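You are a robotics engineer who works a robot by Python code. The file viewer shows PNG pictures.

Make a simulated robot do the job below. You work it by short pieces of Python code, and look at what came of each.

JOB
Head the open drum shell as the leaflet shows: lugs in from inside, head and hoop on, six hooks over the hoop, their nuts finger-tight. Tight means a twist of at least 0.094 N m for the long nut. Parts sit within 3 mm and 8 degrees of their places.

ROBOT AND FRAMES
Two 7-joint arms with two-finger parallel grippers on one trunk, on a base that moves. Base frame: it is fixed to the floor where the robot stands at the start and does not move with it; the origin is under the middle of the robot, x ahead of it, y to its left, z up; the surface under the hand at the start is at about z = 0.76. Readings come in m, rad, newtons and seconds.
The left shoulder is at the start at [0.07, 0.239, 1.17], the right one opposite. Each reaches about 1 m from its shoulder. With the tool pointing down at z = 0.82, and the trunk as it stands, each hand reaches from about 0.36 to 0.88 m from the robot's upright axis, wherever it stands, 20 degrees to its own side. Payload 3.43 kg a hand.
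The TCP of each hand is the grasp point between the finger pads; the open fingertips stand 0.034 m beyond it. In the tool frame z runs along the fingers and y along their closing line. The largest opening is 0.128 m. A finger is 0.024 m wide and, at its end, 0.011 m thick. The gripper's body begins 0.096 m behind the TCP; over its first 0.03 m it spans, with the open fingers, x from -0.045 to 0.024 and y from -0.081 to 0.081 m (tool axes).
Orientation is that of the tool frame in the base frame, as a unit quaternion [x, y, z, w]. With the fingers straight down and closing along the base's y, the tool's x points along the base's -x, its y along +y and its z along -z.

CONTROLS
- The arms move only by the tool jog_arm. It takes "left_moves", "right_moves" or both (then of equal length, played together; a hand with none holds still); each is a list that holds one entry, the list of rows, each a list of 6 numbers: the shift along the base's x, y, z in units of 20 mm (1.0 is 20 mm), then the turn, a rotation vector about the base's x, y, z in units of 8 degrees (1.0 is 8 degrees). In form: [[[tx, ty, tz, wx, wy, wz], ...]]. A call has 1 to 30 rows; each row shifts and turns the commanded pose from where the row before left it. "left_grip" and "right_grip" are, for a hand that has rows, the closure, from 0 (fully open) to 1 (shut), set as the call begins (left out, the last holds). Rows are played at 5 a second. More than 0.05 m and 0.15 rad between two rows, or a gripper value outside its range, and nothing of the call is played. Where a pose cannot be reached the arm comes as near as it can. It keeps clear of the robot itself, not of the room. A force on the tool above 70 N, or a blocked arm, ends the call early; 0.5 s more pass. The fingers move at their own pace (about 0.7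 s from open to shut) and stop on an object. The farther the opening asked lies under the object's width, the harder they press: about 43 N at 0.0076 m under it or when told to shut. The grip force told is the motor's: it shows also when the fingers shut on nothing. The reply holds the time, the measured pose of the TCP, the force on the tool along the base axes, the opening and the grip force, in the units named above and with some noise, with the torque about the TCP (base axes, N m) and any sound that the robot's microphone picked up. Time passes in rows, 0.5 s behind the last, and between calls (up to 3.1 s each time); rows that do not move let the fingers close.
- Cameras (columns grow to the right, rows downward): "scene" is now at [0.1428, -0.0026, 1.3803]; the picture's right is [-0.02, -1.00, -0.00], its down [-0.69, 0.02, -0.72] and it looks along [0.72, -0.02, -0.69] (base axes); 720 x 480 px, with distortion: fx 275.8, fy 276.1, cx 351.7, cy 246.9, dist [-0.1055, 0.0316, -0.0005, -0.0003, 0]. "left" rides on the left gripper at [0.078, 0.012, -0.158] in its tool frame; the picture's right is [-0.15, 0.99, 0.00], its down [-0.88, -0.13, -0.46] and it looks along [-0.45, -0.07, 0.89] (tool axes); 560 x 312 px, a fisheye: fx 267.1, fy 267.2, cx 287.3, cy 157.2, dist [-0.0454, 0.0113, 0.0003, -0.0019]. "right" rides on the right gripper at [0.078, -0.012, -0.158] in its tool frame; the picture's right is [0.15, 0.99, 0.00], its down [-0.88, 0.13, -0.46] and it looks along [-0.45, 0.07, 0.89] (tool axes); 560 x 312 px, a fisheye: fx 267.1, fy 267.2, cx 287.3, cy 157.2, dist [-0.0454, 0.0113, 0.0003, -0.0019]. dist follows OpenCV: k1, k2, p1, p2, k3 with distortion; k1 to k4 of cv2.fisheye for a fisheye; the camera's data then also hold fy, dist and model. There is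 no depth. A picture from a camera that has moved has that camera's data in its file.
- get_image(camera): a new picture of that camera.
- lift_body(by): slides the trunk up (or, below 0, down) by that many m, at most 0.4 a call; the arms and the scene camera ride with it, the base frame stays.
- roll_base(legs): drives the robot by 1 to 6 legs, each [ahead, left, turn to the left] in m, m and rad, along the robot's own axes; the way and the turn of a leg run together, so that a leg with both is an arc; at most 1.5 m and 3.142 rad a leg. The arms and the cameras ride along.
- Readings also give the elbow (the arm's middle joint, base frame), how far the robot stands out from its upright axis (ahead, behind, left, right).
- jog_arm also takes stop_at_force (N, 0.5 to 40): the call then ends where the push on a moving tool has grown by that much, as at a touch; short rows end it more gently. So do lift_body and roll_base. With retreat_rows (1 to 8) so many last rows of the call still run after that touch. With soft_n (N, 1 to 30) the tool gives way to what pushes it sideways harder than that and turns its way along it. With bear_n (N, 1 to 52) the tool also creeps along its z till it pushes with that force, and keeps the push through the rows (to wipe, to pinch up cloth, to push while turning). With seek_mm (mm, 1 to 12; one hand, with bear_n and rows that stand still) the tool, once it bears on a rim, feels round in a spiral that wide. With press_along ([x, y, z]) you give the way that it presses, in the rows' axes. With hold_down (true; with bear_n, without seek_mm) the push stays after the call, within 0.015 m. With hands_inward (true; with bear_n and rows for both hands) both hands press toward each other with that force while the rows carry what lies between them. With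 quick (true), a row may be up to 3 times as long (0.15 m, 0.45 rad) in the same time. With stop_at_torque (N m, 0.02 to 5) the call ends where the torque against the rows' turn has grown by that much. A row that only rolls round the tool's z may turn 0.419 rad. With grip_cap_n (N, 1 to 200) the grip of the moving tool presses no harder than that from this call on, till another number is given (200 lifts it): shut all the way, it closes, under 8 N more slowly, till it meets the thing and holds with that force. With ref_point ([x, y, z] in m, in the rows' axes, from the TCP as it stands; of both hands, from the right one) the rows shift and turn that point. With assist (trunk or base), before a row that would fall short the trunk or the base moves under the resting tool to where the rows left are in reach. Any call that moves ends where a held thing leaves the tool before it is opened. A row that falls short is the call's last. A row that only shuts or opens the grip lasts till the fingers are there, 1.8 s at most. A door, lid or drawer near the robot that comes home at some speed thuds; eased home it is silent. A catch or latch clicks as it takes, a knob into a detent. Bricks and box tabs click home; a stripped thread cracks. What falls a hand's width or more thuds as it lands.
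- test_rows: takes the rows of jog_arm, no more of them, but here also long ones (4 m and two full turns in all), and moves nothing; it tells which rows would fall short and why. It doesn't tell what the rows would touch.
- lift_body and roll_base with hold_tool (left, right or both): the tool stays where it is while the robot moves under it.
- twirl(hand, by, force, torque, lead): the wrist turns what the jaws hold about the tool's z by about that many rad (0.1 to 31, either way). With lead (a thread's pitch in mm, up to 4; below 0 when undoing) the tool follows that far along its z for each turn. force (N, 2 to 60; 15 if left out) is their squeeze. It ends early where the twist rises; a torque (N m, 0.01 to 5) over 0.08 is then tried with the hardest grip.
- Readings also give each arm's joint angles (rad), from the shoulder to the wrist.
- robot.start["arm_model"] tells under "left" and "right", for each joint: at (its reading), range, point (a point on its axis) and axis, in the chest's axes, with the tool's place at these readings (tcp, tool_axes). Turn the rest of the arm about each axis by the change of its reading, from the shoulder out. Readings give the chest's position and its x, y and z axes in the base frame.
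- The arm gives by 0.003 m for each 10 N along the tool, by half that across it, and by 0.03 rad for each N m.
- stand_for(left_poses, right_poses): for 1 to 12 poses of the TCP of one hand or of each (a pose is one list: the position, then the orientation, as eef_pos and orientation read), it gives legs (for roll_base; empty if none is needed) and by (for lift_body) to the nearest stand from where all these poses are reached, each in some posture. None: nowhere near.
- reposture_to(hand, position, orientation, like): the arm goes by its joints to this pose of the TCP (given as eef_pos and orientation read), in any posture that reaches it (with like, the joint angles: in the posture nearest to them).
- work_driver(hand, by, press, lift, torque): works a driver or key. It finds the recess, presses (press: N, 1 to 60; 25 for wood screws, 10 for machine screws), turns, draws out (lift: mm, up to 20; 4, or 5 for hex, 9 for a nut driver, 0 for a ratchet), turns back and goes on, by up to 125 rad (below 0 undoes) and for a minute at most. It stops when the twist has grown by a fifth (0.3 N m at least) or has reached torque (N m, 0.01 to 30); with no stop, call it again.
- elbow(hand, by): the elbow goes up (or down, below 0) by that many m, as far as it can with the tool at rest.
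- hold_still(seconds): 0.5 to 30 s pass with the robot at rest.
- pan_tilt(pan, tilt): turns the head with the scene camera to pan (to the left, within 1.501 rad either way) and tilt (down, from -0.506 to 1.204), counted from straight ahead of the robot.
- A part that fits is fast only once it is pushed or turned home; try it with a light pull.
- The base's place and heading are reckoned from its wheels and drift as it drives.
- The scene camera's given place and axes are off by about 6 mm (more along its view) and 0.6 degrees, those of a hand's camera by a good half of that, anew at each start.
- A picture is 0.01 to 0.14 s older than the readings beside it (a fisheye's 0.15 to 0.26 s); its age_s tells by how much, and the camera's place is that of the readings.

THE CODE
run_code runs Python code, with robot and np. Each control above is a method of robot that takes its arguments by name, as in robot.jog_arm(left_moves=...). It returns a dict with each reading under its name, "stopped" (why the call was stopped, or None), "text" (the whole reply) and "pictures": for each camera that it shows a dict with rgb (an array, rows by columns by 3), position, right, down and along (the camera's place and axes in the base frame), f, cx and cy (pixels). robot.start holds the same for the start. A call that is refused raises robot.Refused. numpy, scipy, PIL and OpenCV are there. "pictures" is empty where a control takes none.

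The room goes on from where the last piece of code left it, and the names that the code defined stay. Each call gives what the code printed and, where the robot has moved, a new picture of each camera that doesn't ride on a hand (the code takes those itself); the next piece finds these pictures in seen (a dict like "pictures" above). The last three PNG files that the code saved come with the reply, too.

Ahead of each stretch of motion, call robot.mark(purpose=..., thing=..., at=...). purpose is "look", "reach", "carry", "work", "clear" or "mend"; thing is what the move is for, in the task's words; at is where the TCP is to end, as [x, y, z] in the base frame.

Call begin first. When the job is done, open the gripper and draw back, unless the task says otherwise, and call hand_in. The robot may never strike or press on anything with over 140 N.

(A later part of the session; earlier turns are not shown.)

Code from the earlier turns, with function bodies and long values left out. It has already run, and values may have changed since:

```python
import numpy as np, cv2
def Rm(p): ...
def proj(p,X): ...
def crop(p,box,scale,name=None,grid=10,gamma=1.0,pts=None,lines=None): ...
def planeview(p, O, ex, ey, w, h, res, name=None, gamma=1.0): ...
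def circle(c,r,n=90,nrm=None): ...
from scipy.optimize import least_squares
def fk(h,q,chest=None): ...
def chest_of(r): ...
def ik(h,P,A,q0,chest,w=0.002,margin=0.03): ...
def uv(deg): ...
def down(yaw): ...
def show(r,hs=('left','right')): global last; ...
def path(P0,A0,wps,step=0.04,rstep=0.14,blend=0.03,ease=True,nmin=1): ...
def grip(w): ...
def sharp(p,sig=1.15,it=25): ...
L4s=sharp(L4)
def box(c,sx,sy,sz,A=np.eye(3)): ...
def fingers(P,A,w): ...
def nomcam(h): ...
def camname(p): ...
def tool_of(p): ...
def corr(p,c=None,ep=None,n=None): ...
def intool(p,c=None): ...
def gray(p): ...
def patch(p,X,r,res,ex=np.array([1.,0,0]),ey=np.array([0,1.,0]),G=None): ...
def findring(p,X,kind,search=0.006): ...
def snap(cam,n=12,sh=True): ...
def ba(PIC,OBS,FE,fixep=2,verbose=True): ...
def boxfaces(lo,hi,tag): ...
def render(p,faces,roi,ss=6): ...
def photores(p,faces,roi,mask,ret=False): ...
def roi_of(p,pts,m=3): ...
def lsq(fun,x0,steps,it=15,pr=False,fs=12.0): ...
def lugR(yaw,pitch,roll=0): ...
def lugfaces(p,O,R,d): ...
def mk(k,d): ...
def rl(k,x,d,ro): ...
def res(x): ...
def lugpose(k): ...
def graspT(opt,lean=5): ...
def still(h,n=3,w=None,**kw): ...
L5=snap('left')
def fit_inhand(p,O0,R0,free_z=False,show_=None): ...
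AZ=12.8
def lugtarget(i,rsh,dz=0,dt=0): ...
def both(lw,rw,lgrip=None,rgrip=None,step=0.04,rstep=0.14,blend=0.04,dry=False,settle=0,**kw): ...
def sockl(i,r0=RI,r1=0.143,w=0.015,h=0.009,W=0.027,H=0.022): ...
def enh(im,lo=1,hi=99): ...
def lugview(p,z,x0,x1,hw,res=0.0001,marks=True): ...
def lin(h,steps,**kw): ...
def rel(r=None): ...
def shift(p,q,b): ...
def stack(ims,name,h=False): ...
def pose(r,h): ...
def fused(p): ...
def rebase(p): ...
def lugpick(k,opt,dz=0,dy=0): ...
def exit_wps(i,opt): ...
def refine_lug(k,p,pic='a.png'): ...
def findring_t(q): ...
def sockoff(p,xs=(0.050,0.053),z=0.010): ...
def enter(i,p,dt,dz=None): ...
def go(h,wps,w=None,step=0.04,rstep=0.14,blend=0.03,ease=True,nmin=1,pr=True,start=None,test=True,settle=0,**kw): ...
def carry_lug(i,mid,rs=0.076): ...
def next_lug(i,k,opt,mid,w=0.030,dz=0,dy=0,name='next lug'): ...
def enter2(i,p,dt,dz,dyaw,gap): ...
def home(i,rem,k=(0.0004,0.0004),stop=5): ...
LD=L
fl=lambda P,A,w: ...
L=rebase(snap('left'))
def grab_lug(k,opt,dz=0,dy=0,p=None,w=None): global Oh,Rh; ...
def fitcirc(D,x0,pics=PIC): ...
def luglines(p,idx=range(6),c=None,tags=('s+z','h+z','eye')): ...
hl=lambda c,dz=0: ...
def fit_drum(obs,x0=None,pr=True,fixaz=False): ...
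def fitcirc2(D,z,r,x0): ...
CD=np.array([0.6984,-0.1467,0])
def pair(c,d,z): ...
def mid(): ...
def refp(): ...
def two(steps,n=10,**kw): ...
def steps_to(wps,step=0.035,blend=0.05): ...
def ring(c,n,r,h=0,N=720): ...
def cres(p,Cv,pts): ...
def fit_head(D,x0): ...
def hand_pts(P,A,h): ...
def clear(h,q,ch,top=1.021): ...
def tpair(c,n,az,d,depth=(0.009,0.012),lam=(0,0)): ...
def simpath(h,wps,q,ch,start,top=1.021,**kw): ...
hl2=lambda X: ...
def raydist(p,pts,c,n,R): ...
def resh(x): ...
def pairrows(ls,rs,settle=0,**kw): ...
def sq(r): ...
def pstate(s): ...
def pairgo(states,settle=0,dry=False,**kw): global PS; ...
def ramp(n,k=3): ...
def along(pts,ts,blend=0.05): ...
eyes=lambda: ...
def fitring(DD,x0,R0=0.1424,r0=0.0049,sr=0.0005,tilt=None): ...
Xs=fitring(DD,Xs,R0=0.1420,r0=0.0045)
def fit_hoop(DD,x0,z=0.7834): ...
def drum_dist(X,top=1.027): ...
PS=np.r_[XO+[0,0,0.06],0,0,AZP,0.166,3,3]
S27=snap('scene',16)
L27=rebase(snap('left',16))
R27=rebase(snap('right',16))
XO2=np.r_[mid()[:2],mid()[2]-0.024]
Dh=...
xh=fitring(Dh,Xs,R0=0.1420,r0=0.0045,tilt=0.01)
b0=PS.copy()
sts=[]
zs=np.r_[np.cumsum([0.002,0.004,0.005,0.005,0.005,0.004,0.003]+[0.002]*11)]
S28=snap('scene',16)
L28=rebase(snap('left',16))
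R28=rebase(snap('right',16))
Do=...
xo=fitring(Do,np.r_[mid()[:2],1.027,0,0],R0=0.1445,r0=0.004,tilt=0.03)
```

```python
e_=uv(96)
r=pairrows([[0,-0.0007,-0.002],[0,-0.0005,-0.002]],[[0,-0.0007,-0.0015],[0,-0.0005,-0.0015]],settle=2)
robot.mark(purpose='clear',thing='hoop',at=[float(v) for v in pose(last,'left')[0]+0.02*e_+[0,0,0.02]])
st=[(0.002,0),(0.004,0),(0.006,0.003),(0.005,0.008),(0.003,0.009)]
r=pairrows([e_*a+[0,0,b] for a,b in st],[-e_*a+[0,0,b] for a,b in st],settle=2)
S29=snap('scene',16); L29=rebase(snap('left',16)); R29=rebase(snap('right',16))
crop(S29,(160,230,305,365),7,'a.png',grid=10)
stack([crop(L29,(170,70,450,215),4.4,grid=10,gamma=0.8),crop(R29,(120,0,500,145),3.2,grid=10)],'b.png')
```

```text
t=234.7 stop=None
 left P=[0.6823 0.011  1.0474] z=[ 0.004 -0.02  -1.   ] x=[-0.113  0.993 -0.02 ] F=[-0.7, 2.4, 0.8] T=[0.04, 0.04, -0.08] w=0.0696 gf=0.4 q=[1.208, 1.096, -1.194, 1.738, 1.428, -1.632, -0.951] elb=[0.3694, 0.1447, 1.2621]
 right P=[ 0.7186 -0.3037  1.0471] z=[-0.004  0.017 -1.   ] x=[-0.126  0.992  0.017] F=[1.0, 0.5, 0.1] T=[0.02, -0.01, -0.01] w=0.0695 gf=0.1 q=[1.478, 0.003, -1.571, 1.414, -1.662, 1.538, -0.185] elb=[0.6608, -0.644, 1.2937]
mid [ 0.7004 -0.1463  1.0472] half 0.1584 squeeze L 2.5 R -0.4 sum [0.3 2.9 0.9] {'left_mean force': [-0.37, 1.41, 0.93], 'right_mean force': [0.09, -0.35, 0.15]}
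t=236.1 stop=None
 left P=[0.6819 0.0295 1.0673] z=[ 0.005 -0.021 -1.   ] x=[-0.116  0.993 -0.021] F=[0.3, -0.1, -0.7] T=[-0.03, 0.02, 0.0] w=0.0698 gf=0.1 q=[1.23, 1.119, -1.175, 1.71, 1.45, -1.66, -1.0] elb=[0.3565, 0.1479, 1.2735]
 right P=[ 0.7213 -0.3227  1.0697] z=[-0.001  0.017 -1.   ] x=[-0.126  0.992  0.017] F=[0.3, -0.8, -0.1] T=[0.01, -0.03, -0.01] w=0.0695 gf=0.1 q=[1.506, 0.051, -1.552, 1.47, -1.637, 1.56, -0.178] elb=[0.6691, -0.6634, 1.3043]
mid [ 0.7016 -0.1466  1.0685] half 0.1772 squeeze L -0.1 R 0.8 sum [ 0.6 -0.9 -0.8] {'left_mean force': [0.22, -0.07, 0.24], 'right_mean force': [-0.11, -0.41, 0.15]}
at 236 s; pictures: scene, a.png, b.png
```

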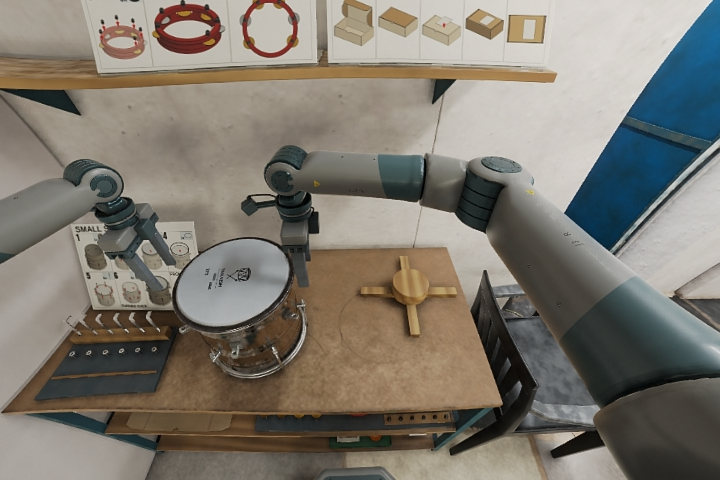

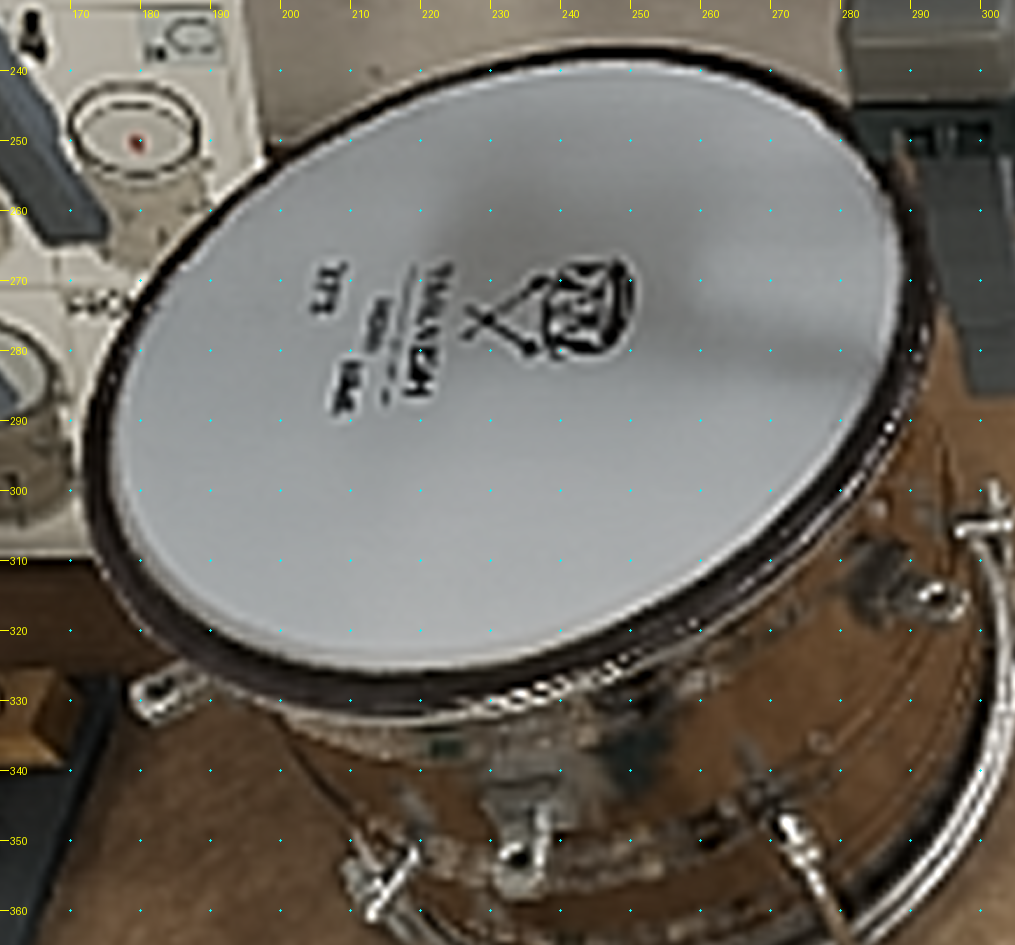

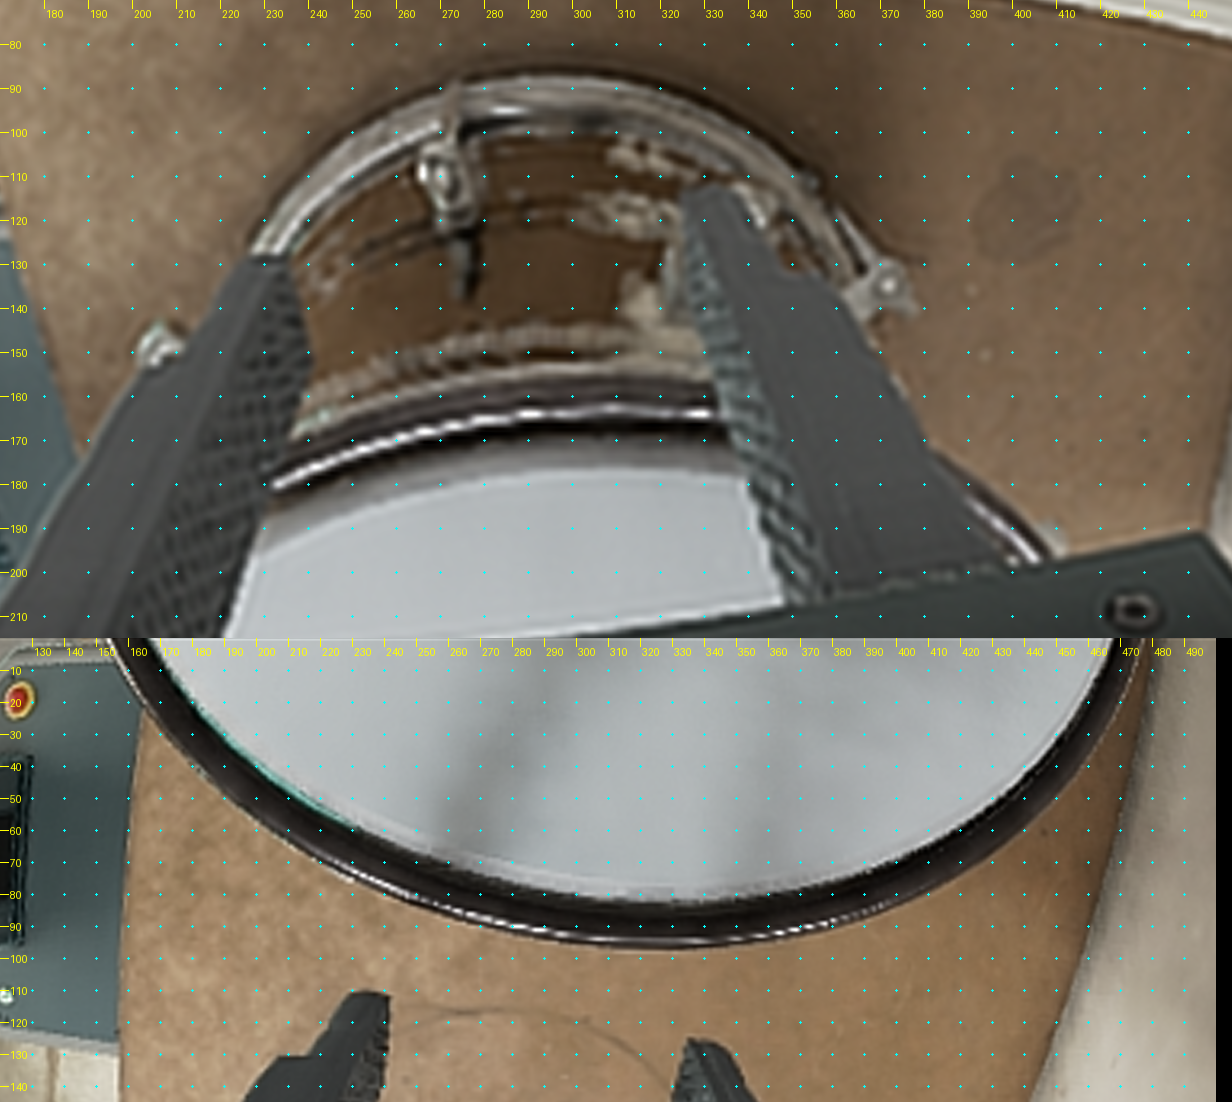

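```python
Do=[(L29,1,[(238,170),(260,162.5),(280,158.5),(300,156.3),(331,157),(383,173),(396,182.5),(409,196)],1),
    (R29,1,[(152,2),(162,21),(181,43),(210,65),(240,81),(270,91),(320,97.3),(370,92.3),(400,83),(432,65),(455,44),(470,21),(477,2)],1),
    (S29,1,[(171.5,296),(176,315),(190,327.5),(205,331.5),(181,268),(200,250.3),(220,241.3),(246,236),(268,239.5),(283,248),(293,272),(287,297),(260,321.5)],0.5)]
xo=fitring(Do,np.r_[mid()[:2],1.02,0,0],R0=0.1445,r0=0.004,tilt=0.03)
fit_drum([(S29,2,(182.4,328.9),1),(S29,3,(234.1,352.8),1),(S29,4,(293.9,315.4),1)],fixaz=True)
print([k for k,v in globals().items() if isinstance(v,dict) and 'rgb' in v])
n_=np.array([np.sin(np.radians(27))*np.cos(np.radians(5.2)),np.sin(np.radians(27))*np.sin(np.radians(5.2)),np.cos(np.radians(27))])
ex_=np.array([0.038,-0.415,0]);ex_/=np.linalg.norm(ex_)
for nm in ('L2','L3'):
    planeview(globals()[nm],np.array([0.72,0.46,0.767])+0.30*n_,ex_,-n_,0.43,0.31,0.00033,nm+'.png')
```

```text
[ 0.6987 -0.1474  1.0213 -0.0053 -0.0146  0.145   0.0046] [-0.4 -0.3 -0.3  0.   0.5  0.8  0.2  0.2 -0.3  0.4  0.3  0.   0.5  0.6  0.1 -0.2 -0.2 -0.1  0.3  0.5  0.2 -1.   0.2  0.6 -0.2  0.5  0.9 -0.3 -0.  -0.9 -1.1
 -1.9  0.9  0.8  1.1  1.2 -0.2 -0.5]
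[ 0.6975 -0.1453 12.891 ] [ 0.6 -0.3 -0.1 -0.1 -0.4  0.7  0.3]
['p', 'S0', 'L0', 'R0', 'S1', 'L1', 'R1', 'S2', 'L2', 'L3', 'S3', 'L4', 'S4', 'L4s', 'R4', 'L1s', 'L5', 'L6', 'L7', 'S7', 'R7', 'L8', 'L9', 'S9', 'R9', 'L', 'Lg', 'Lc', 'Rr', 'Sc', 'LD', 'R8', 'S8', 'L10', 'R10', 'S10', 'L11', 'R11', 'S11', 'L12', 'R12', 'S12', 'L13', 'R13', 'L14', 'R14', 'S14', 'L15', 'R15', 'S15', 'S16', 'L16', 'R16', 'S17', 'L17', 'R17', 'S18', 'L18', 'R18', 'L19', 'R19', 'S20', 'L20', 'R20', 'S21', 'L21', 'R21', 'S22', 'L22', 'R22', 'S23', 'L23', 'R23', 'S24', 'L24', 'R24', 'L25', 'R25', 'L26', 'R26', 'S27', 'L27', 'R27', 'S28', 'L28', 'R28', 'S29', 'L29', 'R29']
at 236 s; pictures: L2.png, L3.png
```

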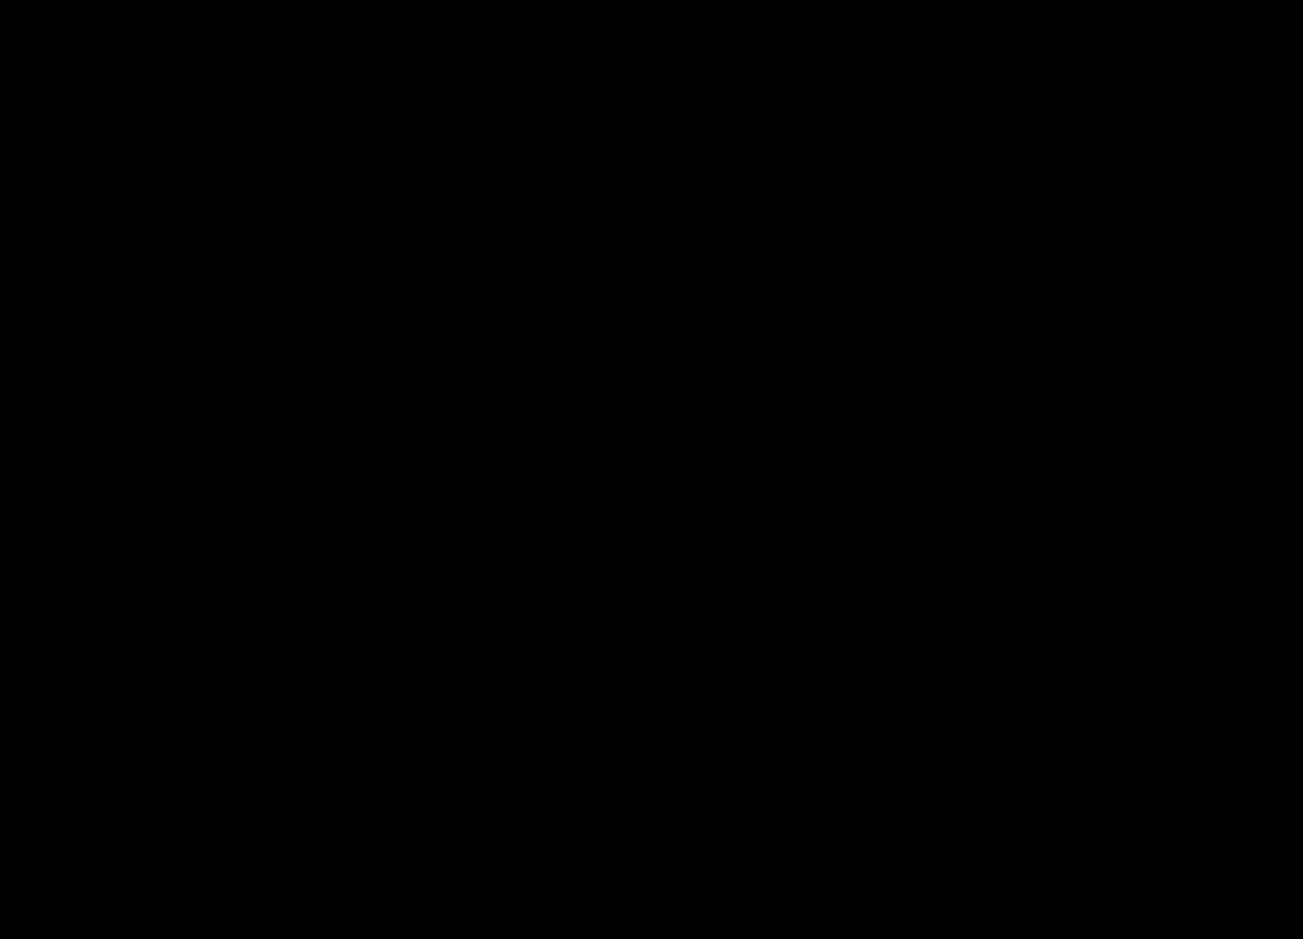

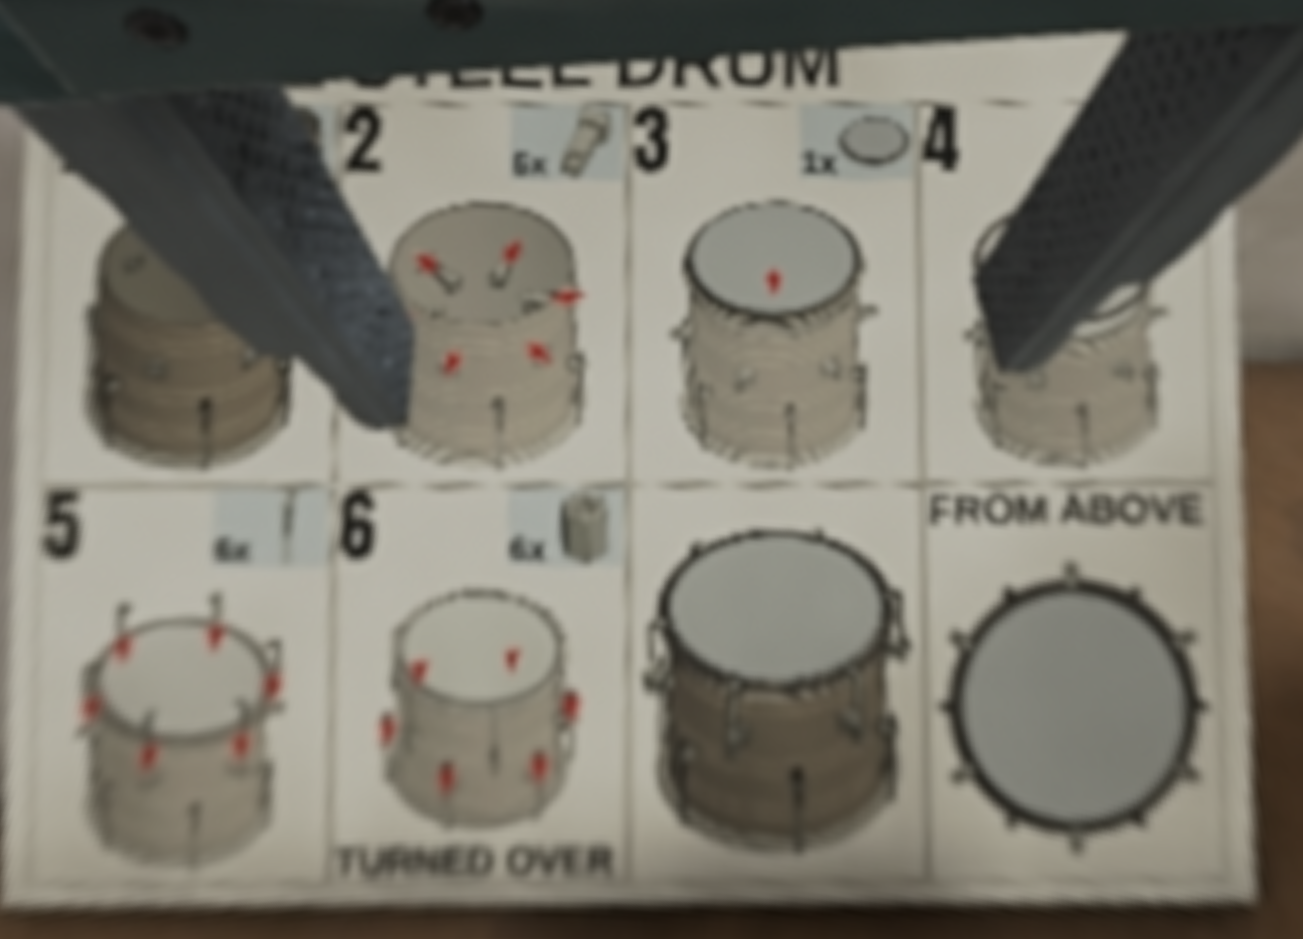

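```python
HB=np.array([(0.645,0.145),(0.638,0.195),(0.631,0.244),(0.624,0.294),(0.617,0.343),(0.609,0.393)])
for k in ['S0','L0','R0','S1','L1','R1','S2','L2','L3','S3','L4','S4','L4s','R4','L1s','L5','L6','L7','S7','R7','L8','L9','S9','R9','L','Lg','Lc','Rr','Sc','LD','R8','S8']:
    p=globals()[k]; X=np.array([0.631,0.244,0.84]); u=proj(p,X)[0]; H,W=p['rgb'].shape[:2]
    if (X-p['position'])@p['along']>0 and 0<u[0]<W and 0<u[1]<H: print(k,np.round(p['position'],3),'d %.2f'%np.linalg.norm(X-p['position']),np.round(u))
```

```text
S0 [ 0.143 -0.003  1.38 ] d 0.77 [255. 268.]
L0 [0.477 0.402 1.278] d 0.49 [214. 134.]
R0 [ 0.431 -0.133  1.273] d 0.61 [445. 170.]
S1 [ 0.273 -0.285  1.46 ] d 0.89 [168. 311.]
L1 [0.568 0.15  1.358] d 0.53 [337.  62.]
R1 [ 0.573 -0.388  1.352] d 0.82 [502. 140.]
S2 [ 0.281 -0.293  1.456] d 0.89 [165. 311.]
S3 [ 0.272 -0.281  1.462] d 0.89 [171. 310.]
L4 [0.461 0.337 1.031] d 0.27 [221. 231.]
S4 [ 0.275 -0.278  1.455] d 0.88 [170. 310.]
L4s [0.461 0.337 1.031] d 0.27 [221. 231.]
R4 [ 0.576 -0.38   1.35 ] d 0.81 [500. 142.]
L1s [0.568 0.15  1.358] d 0.53 [337.  62.]
L5 [0.483 0.355 0.975] d 0.23 [187. 281.]
L6 [0.485 0.355 0.975] d 0.23 [187. 282.]
L7 [ 0.582 -0.16   1.139] d 0.51 [526. 135.]
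S7 [ 0.276 -0.282  1.457] d 0.89 [169. 311.]
L8 [ 0.559 -0.166  1.136] d 0.51 [526. 148.]
L9 [ 0.528 -0.173  1.135] d 0.52 [523. 165.]
S9 [ 0.276 -0.282  1.457] d 0.88 [169. 311.]
L [0.492 0.266 1.004] d 0.22 [473.  82.]
Lg [0.487 0.263 0.968] d 0.19 [508.  94.]
Sc [ 0.276 -0.282  1.458] d 0.89 [169. 311.]
LD [0.555 0.297 1.004] d 0.19 [405. 106.]
S8 [ 0.276 -0.282  1.452] d 0.88 [168. 310.]
at 236 s; pictures: none, as the robot has not moved
```

```python
crop(L4s,(150,150,420,312),4.6,'a.png',grid=10,gamma=0.8)
stack([crop(LD,(0,0,560,312),2.2,grid=20,gamma=0.8),crop(L,(0,0,560,312),2.2,grid=20,gamma=0.8)],'b.png')
crop(L5,(0,0,560,312),2.3,'c.png',grid=20,gamma=0.8)
```

```text
at 236 s; pictures: a.png, b.png, c.png
```

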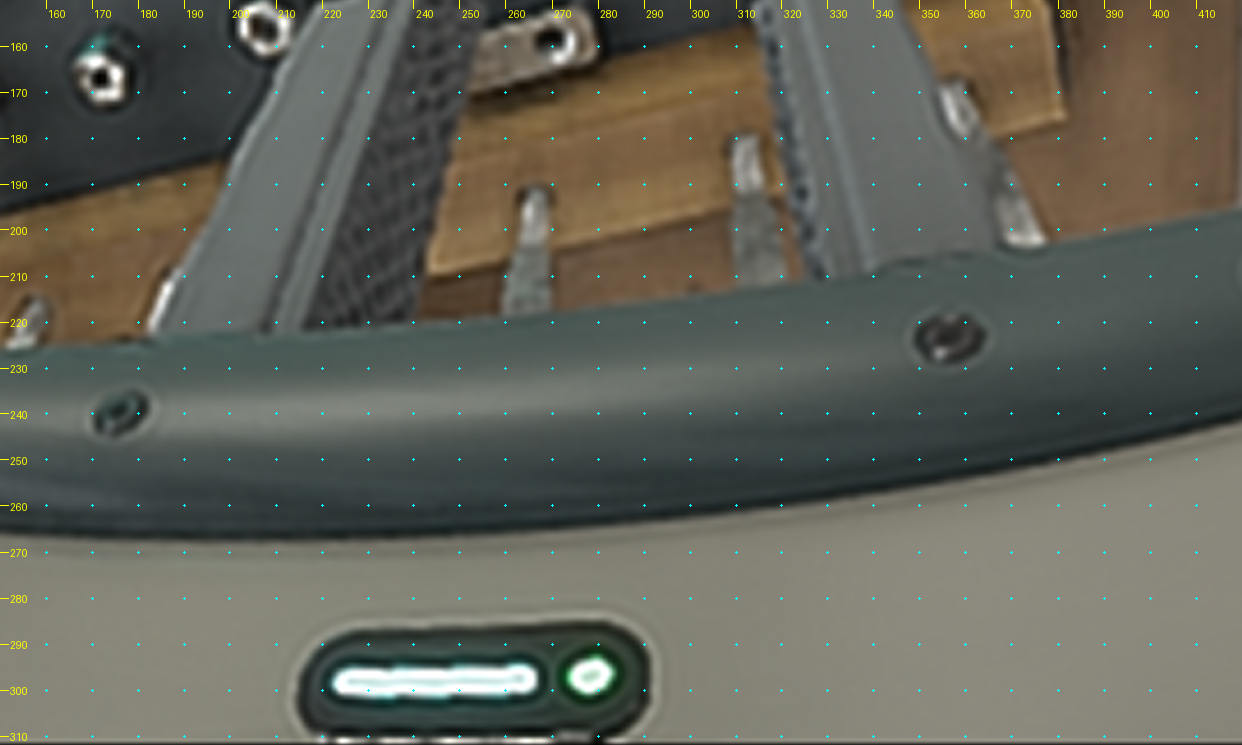

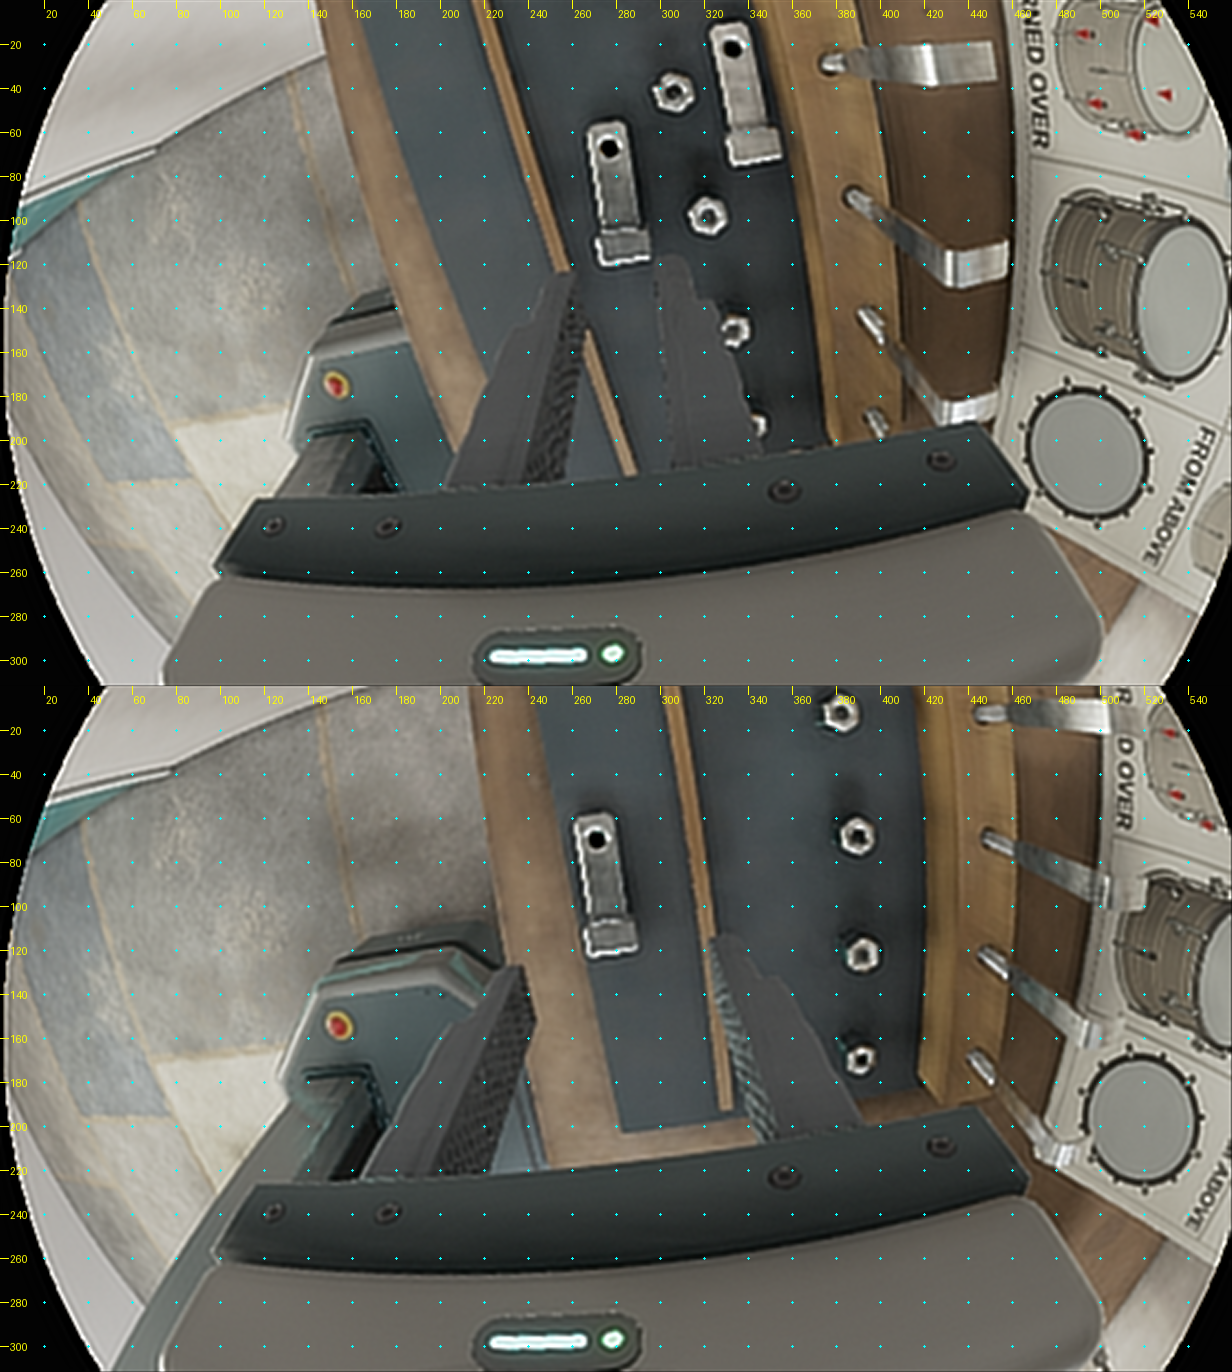

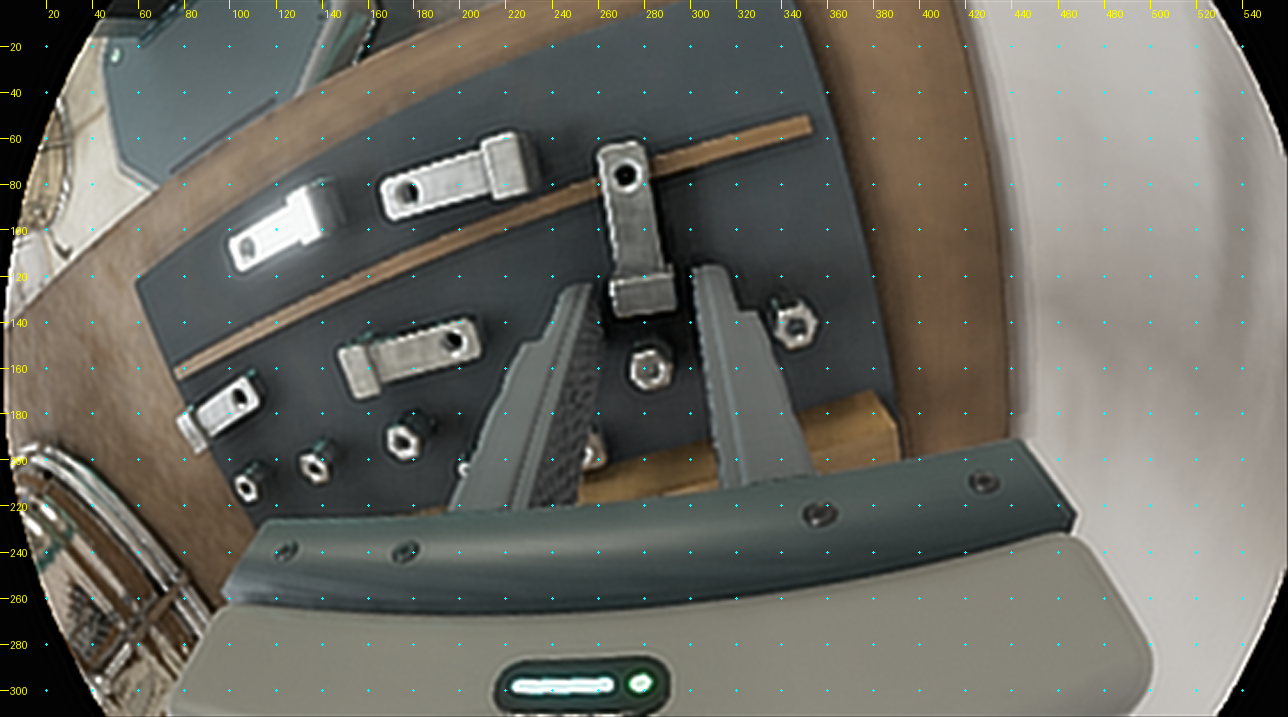

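```python
qL=np.array(last['left_joint angles']); c0,C0=chest_of(last); print(c0,last['robot x, y, heading'] if 'robot x, y, heading' in last else '')
def ikpath(h,q,ch,start,wps,**kw):
    out=[]
    for P,A in path(*start,wps,**kw):
        q,e=ik(h,P,A,q,ch); out.append((q.copy(),e,fk(h,q,ch)[2]))
    return out
wally=lambda x:0.465+0.09*(x-0.41)
for dy,cz in ((0.12,1.30),(0.16,1.337),(0.16,1.28),(0.2,1.337)):
    ch=(np.array([c0[0]-0.102*dy,c0[1]+dy,cz]),C0); print('--',dy,cz)
    for k,(i,turn) in enumerate(((3,5),(2,-55),(1,-115),(0,-175),(4,65),(5,-235),(5,125))):
        hb=HB[min(k,5)]; Pk=np.r_[hb,0.89]; q,e=ik('left',Pk,down(8),[1.0,1.2,-1.2,1.5,1.4,-1.4,0.5],ch); el=fk('left',q,ch)[2][3]
        a=AZ+60*i; Pd=np.r_[CD[:2],1.08]+0.163*uv(a)
        o=ikpath('left',q,ch,(Pk,down(8)),[(Pk+[0,0,0.2],None),(Pd,('yaw',turn))])
        print(k,i,'pick',np.round(q,2),'e %.4f'%e,'wall %.3f'%(wally(el[0])-el[1]),'| place',np.round(o[-1][0],2),'e %.4f'%max(x[1] for x in o),'minwall %.3f'%min(wally(x[2][3][0])-x[2][3][1] for x in o))
```

```text
[ 0.1529 -0.4841  1.3332] [0.1474, -0.4854, 0.102]
-- 0.12 1.3
0 3 pick [ 1.    1.1  -1.24  1.69  1.3  -1.41  0.61] e 0.0000 wall 0.192 | place [ 1.32  0.62 -1.21  2.35  1.57 -1.86  1.82] e 0.0000 minwall 0.181
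1 2 pick [ 0.99  1.15 -1.23  1.61  1.33 -1.38  0.48] e 0.0000 wall 0.181 | place [ 1.28  0.98 -1.15  2.19  1.54 -1.81  0.25] e 0.0000 minwall 0.170
2 1 pick [ 0.98  1.19 -1.22  1.52  1.37 -1.36  0.35] e 0.0000 wall 0.174 | place [ 1.37  0.79 -1.21  1.61  1.44 -1.79 -1.18] e 0.0001 minwall 0.163
3 0 pick [ 0.98  1.21 -1.21  1.4   1.4  -1.34  0.21] e 0.0000 wall 0.170 | place [ 1.47  0.4  -1.31  1.17  1.39 -1.74 -2.28] e 0.0001 minwall 0.159
4 4 pick [ 0.98  1.22 -1.2   1.26  1.44 -1.33  0.06] e 0.0000 wall 0.169 | place [ 1.34  0.28 -1.24  1.9   1.44 -1.89  2.73] e 0.0000 minwall 0.157
5 5 pick [ 0.99  1.21 -1.19  1.09  1.47 -1.33 -0.1 ] e 0.0002 wall 0.171 | place [ 1.58  0.25 -1.55  1.33  1.57 -1.6  -2.97] e 0.0013 minwall 0.157
6 5 pick [ 0.99  1.21 -1.19  1.09  1.47 -1.33 -0.1 ] e 0.0002 wall 0.171 | place [ 1.27  0.1  -0.92  1.16  1.05 -1.98  2.97] e 0.0418 minwall 0.157
-- 0.16 1.337
0 3 pick [ 0.96  1.03 -1.28  1.69  1.23 -1.38  0.69] e 0.0000 wall 0.169 | place [ 1.25  0.52 -1.27  2.31  1.45 -1.86  1.86] e 0.0000 minwall 0.152
1 2 pick [ 0.95  1.09 -1.26  1.63  1.27 -1.34  0.57] e 0.0000 wall 0.155 | place [ 1.24  0.89 -1.22  2.2   1.46 -1.77  0.34] e 0.0000 minwall 0.137
2 1 pick [ 0.94  1.13 -1.25  1.55  1.31 -1.31  0.45] e 0.0001 wall 0.145 | place [ 1.34  0.73 -1.26  1.63  1.4  -1.73 -1.11] e 0.0001 minwall 0.128
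3 0 pick [ 0.93  1.17 -1.24  1.45  1.36 -1.29  0.31] e 0.0000 wall 0.138 | place [ 1.43  0.34 -1.35  1.14  1.38 -1.67 -2.24] e 0.0002 minwall 0.121
4 4 pick [ 0.93  1.18 -1.23  1.33  1.4  -1.27  0.17] e 0.0001 wall 0.134 | place [ 1.27  0.19 -1.26  1.83  1.34 -1.88  2.72] e 0.0001 minwall 0.117
5 5 pick [ 0.93  1.19 -1.22  1.18  1.45 -1.26  0.01] e 0.0000 wall 0.134 | place [ 1.46  0.15 -1.43  1.26  1.42 -1.66 -2.97] e 0.0001 minwall 0.116
6 5 pick [ 0.93  1.19 -1.22  1.18  1.45 -1.26  0.01] e 0.0000 wall 0.134 | place [ 1.17 -0.02 -0.82  1.12  0.85 -1.98  2.97] e 0.0331 minwall 0.116
-- 0.16 1.28
0 3 pick [ 1.03  1.06 -1.24  1.76  1.29 -1.48  0.71] e 0.0000 wall 0.160 | place [ 1.37  0.51 -1.22  2.31  1.61 -1.88  1.9 ] e 0.0000 minwall 0.151
1 2 pick [ 1.02  1.13 -1.23  1.7   1.32 -1.44  0.59] e 0.0000 wall 0.146 | place [ 1.33  0.88 -1.15  2.19  1.58 -1.85  0.36] e 0.0000 minwall 0.137
2 1 pick [ 1.01  1.18 -1.22  1.62  1.35 -1.41  0.47] e 0.0000 wall 0.136 | place [ 1.4   0.72 -1.21  1.62  1.45 -1.83 -1.1 ] e 0.0001 minwall 0.127
3 0 pick [ 1.    1.21 -1.21  1.52  1.38 -1.39  0.33] e 0.0000 wall 0.129 | place [ 1.5   0.33 -1.3   1.14  1.4  -1.76 -2.24] e 0.0002 minwall 0.121
4 4 pick [ 1.    1.23 -1.2   1.41  1.42 -1.37  0.19] e 0.0000 wall 0.126 | place [ 1.39  0.19 -1.25  1.82  1.46 -1.89  2.76] e 0.0000 minwall 0.117
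5 5 pick [ 1.    1.24 -1.19  1.26  1.45 -1.37  0.04] e 0.0000 wall 0.125 | place [ 1.5   0.14 -1.34  1.25  1.43 -1.76 -2.97] e 0.0002 minwall 0.115
6 5 pick [ 1.    1.24 -1.19  1.26  1.45 -1.37  0.04] e 0.0000 wall 0.125 | place [ 1.33 -0.01 -0.93  1.03  1.04 -1.98  2.97] e 0.0446 minwall 0.115
-- 0.2 1.337
0 3 pick [ 0.97  0.97 -1.29  1.74  1.21 -1.41  0.78] e 0.0000 wall 0.142 | place [ 1.26  0.41 -1.29  2.26  1.44 -1.87  1.92] e 0.0000 minwall 0.125
1 2 pick [ 0.96  1.04 -1.27  1.69  1.24 -1.37  0.67] e 0.0000 wall 0.124 | place [ 1.26  0.8  -1.24  2.19  1.46 -1.78  0.43] e 0.0000 minwall 0.107
2 1 pick [ 0.94  1.1  -1.26  1.62  1.28 -1.33  0.55] e 0.0000 wall 0.111 | place [ 1.35  0.66 -1.28  1.63  1.4  -1.73 -1.04] e 0.0001 minwall 0.094
3 0 pick [ 0.93  1.15 -1.25  1.54  1.32 -1.3   0.42] e 0.0001 wall 0.102 | place [ 1.44  0.27 -1.37  1.1   1.38 -1.67 -2.2 ] e 0.0002 minwall 0.085
4 4 pick [ 0.93  1.18 -1.23  1.43  1.36 -1.28  0.29] e 0.0000 wall 0.096 | place [ 1.28  0.1  -1.27  1.75  1.32 -1.88  2.73] e 0.0000 minwall 0.079
5 5 pick [ 0.93  1.19 -1.22  1.31  1.41 -1.26  0.14] e 0.0000 wall 0.093 | place [ 1.45  0.06 -1.41  1.17  1.4  -1.66 -2.97] e 0.0002 minwall 0.076
6 5 pick [ 0.93  1.19 -1.22  1.31  1.41 -1.26  0.14] e 0.0000 wall 0.093 | place [ 1.18 -0.12 -0.78  1.03  0.76 -1.98  2.97] e 0.0290 minwall 0.076
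at 236 s; pictures: none, as the robot has not moved
```

```python
robot.mark(purpose='reach',thing='hook',at=[0.645,0.147,0.89])
sl=pose(last,'left'); sr=pose(last,'right')
r=both([([0.655,0.04,1.085],down(8))],[(sr[0]+[-0.01,-0.05,0.03],None),([0.60,-0.76,1.10],down(276))],lgrip=0.032,step=0.04,blend=0.04)
r=robot.roll_base(legs=[[0,0.17,0]]); show(r); print(r['robot x, y, heading'],r['chest position'])
S30=snap('scene',16); L30=rebase(snap('left',16))
crop(L30,(0,0,560,312),2.3,'b.png',grid=20,gamma=0.8)
crop(S30,(40,200,400,440),3.4,'a.png',grid=20,lines=eyes())
```

```text
t=240.1 stop=None
 left P=[0.6552 0.0396 1.0859] z=[-0.     0.006 -1.   ] x=[-0.99 -0.14 -0.  ] F=[-0.1, 0.3, -0.4] T=[0.01, 0.0, -0.02] w=0.0316 gf=0.0 q=[1.216, 1.176, -1.126, 1.78, 1.457, -1.714, 0.606] elb=[0.3393, 0.1614, 1.2786]
 right P=[ 0.6009 -0.7581  1.0989] z=[ 0.    -0.003 -1.   ] x=[-0.102  0.995 -0.003] F=[0.5, 0.4, -0.8] T=[0.0, 0.01, 0.0] w=0.0695 gf=0.0 q=[1.52, 1.161, -1.501, 2.374, -1.571, 1.604, -0.361] elb=[0.4786, -1.0759, 1.3256]
t=242.4 stop=None
 left P=[0.6396 0.202  1.0871] z=[-0.     0.006 -1.   ] x=[-0.99 -0.14 -0.  ] F=[0.2, -0.6, 0.0] T=[0.03, -0.04, -0.02] w=0.0316 gf=0.0 q=[1.216, 1.175, -1.126, 1.78, 1.457, -1.714, 0.606] elb=[0.3233, 0.3219, 1.2779]
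 right P=[ 0.5841 -0.5972  1.0991] z=[ 0.    -0.003 -1.   ] x=[-0.102  0.995 -0.003] F=[0.4, 0.2, 0.2] T=[-0.01, -0.04, 0.0] w=0.0695 gf=0.0 q=[1.52, 1.161, -1.501, 2.374, -1.571, 1.604, -0.361] elb=[0.4599, -0.9128, 1.3227]
[0.1329, -0.3236, 0.101] [0.1352, -0.3228, 1.3309]
at 242 s; pictures: scene, b.png, a.png
```

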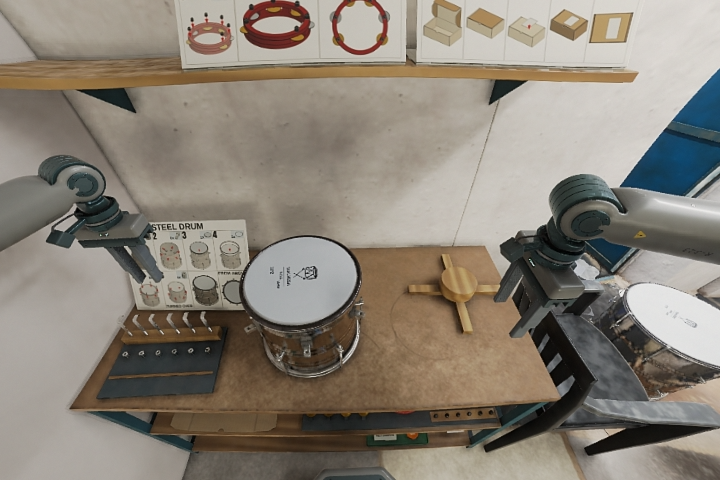

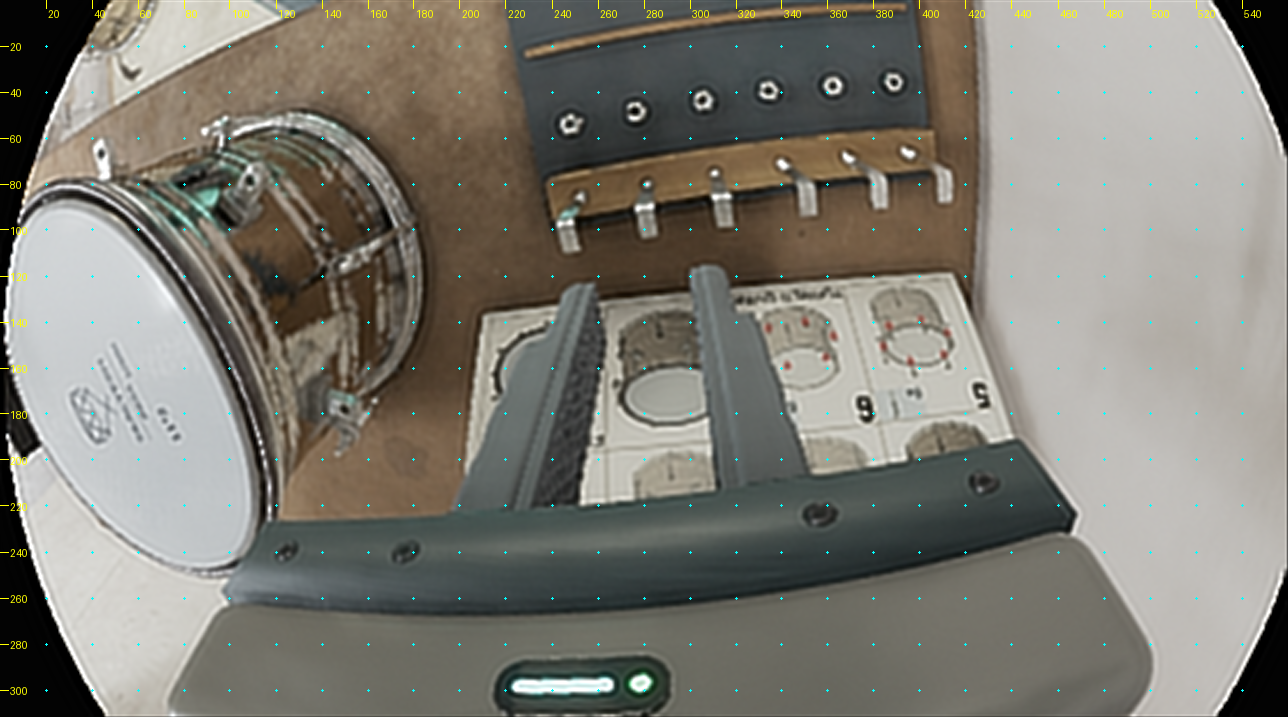

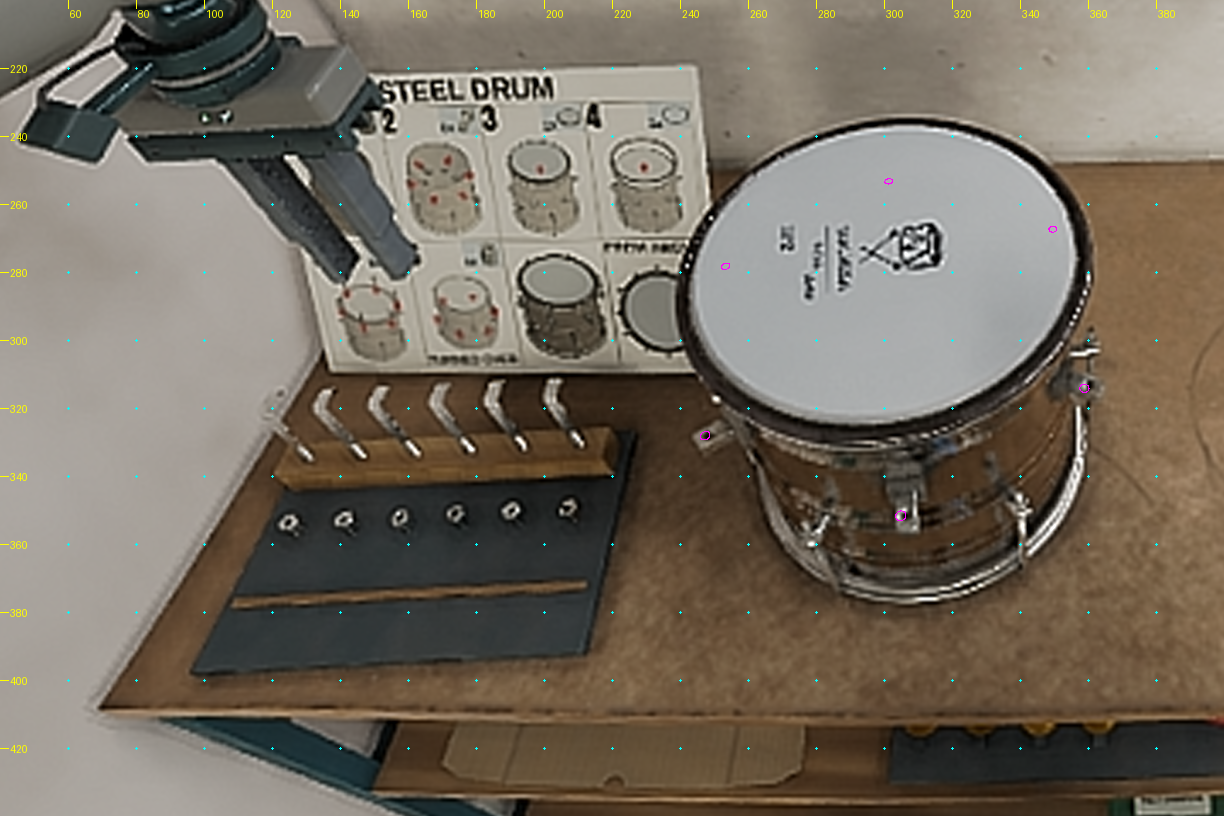

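```python
crop(L30,(225,25,425,120),6.3,'a.png',grid=10,gamma=0.8)
crop(S30,(110,305,230,362),10.5,'b.png',grid=10,gamma=0.8)
stack([crop(LD,(360,0,480,210),5,grid=10,gamma=0.8),crop(L,(420,0,540,230),5,grid=10,gamma=0.8)],'c.png',h=True)
```

```text
at 242 s; pictures: a.png, b.png, c.png
```

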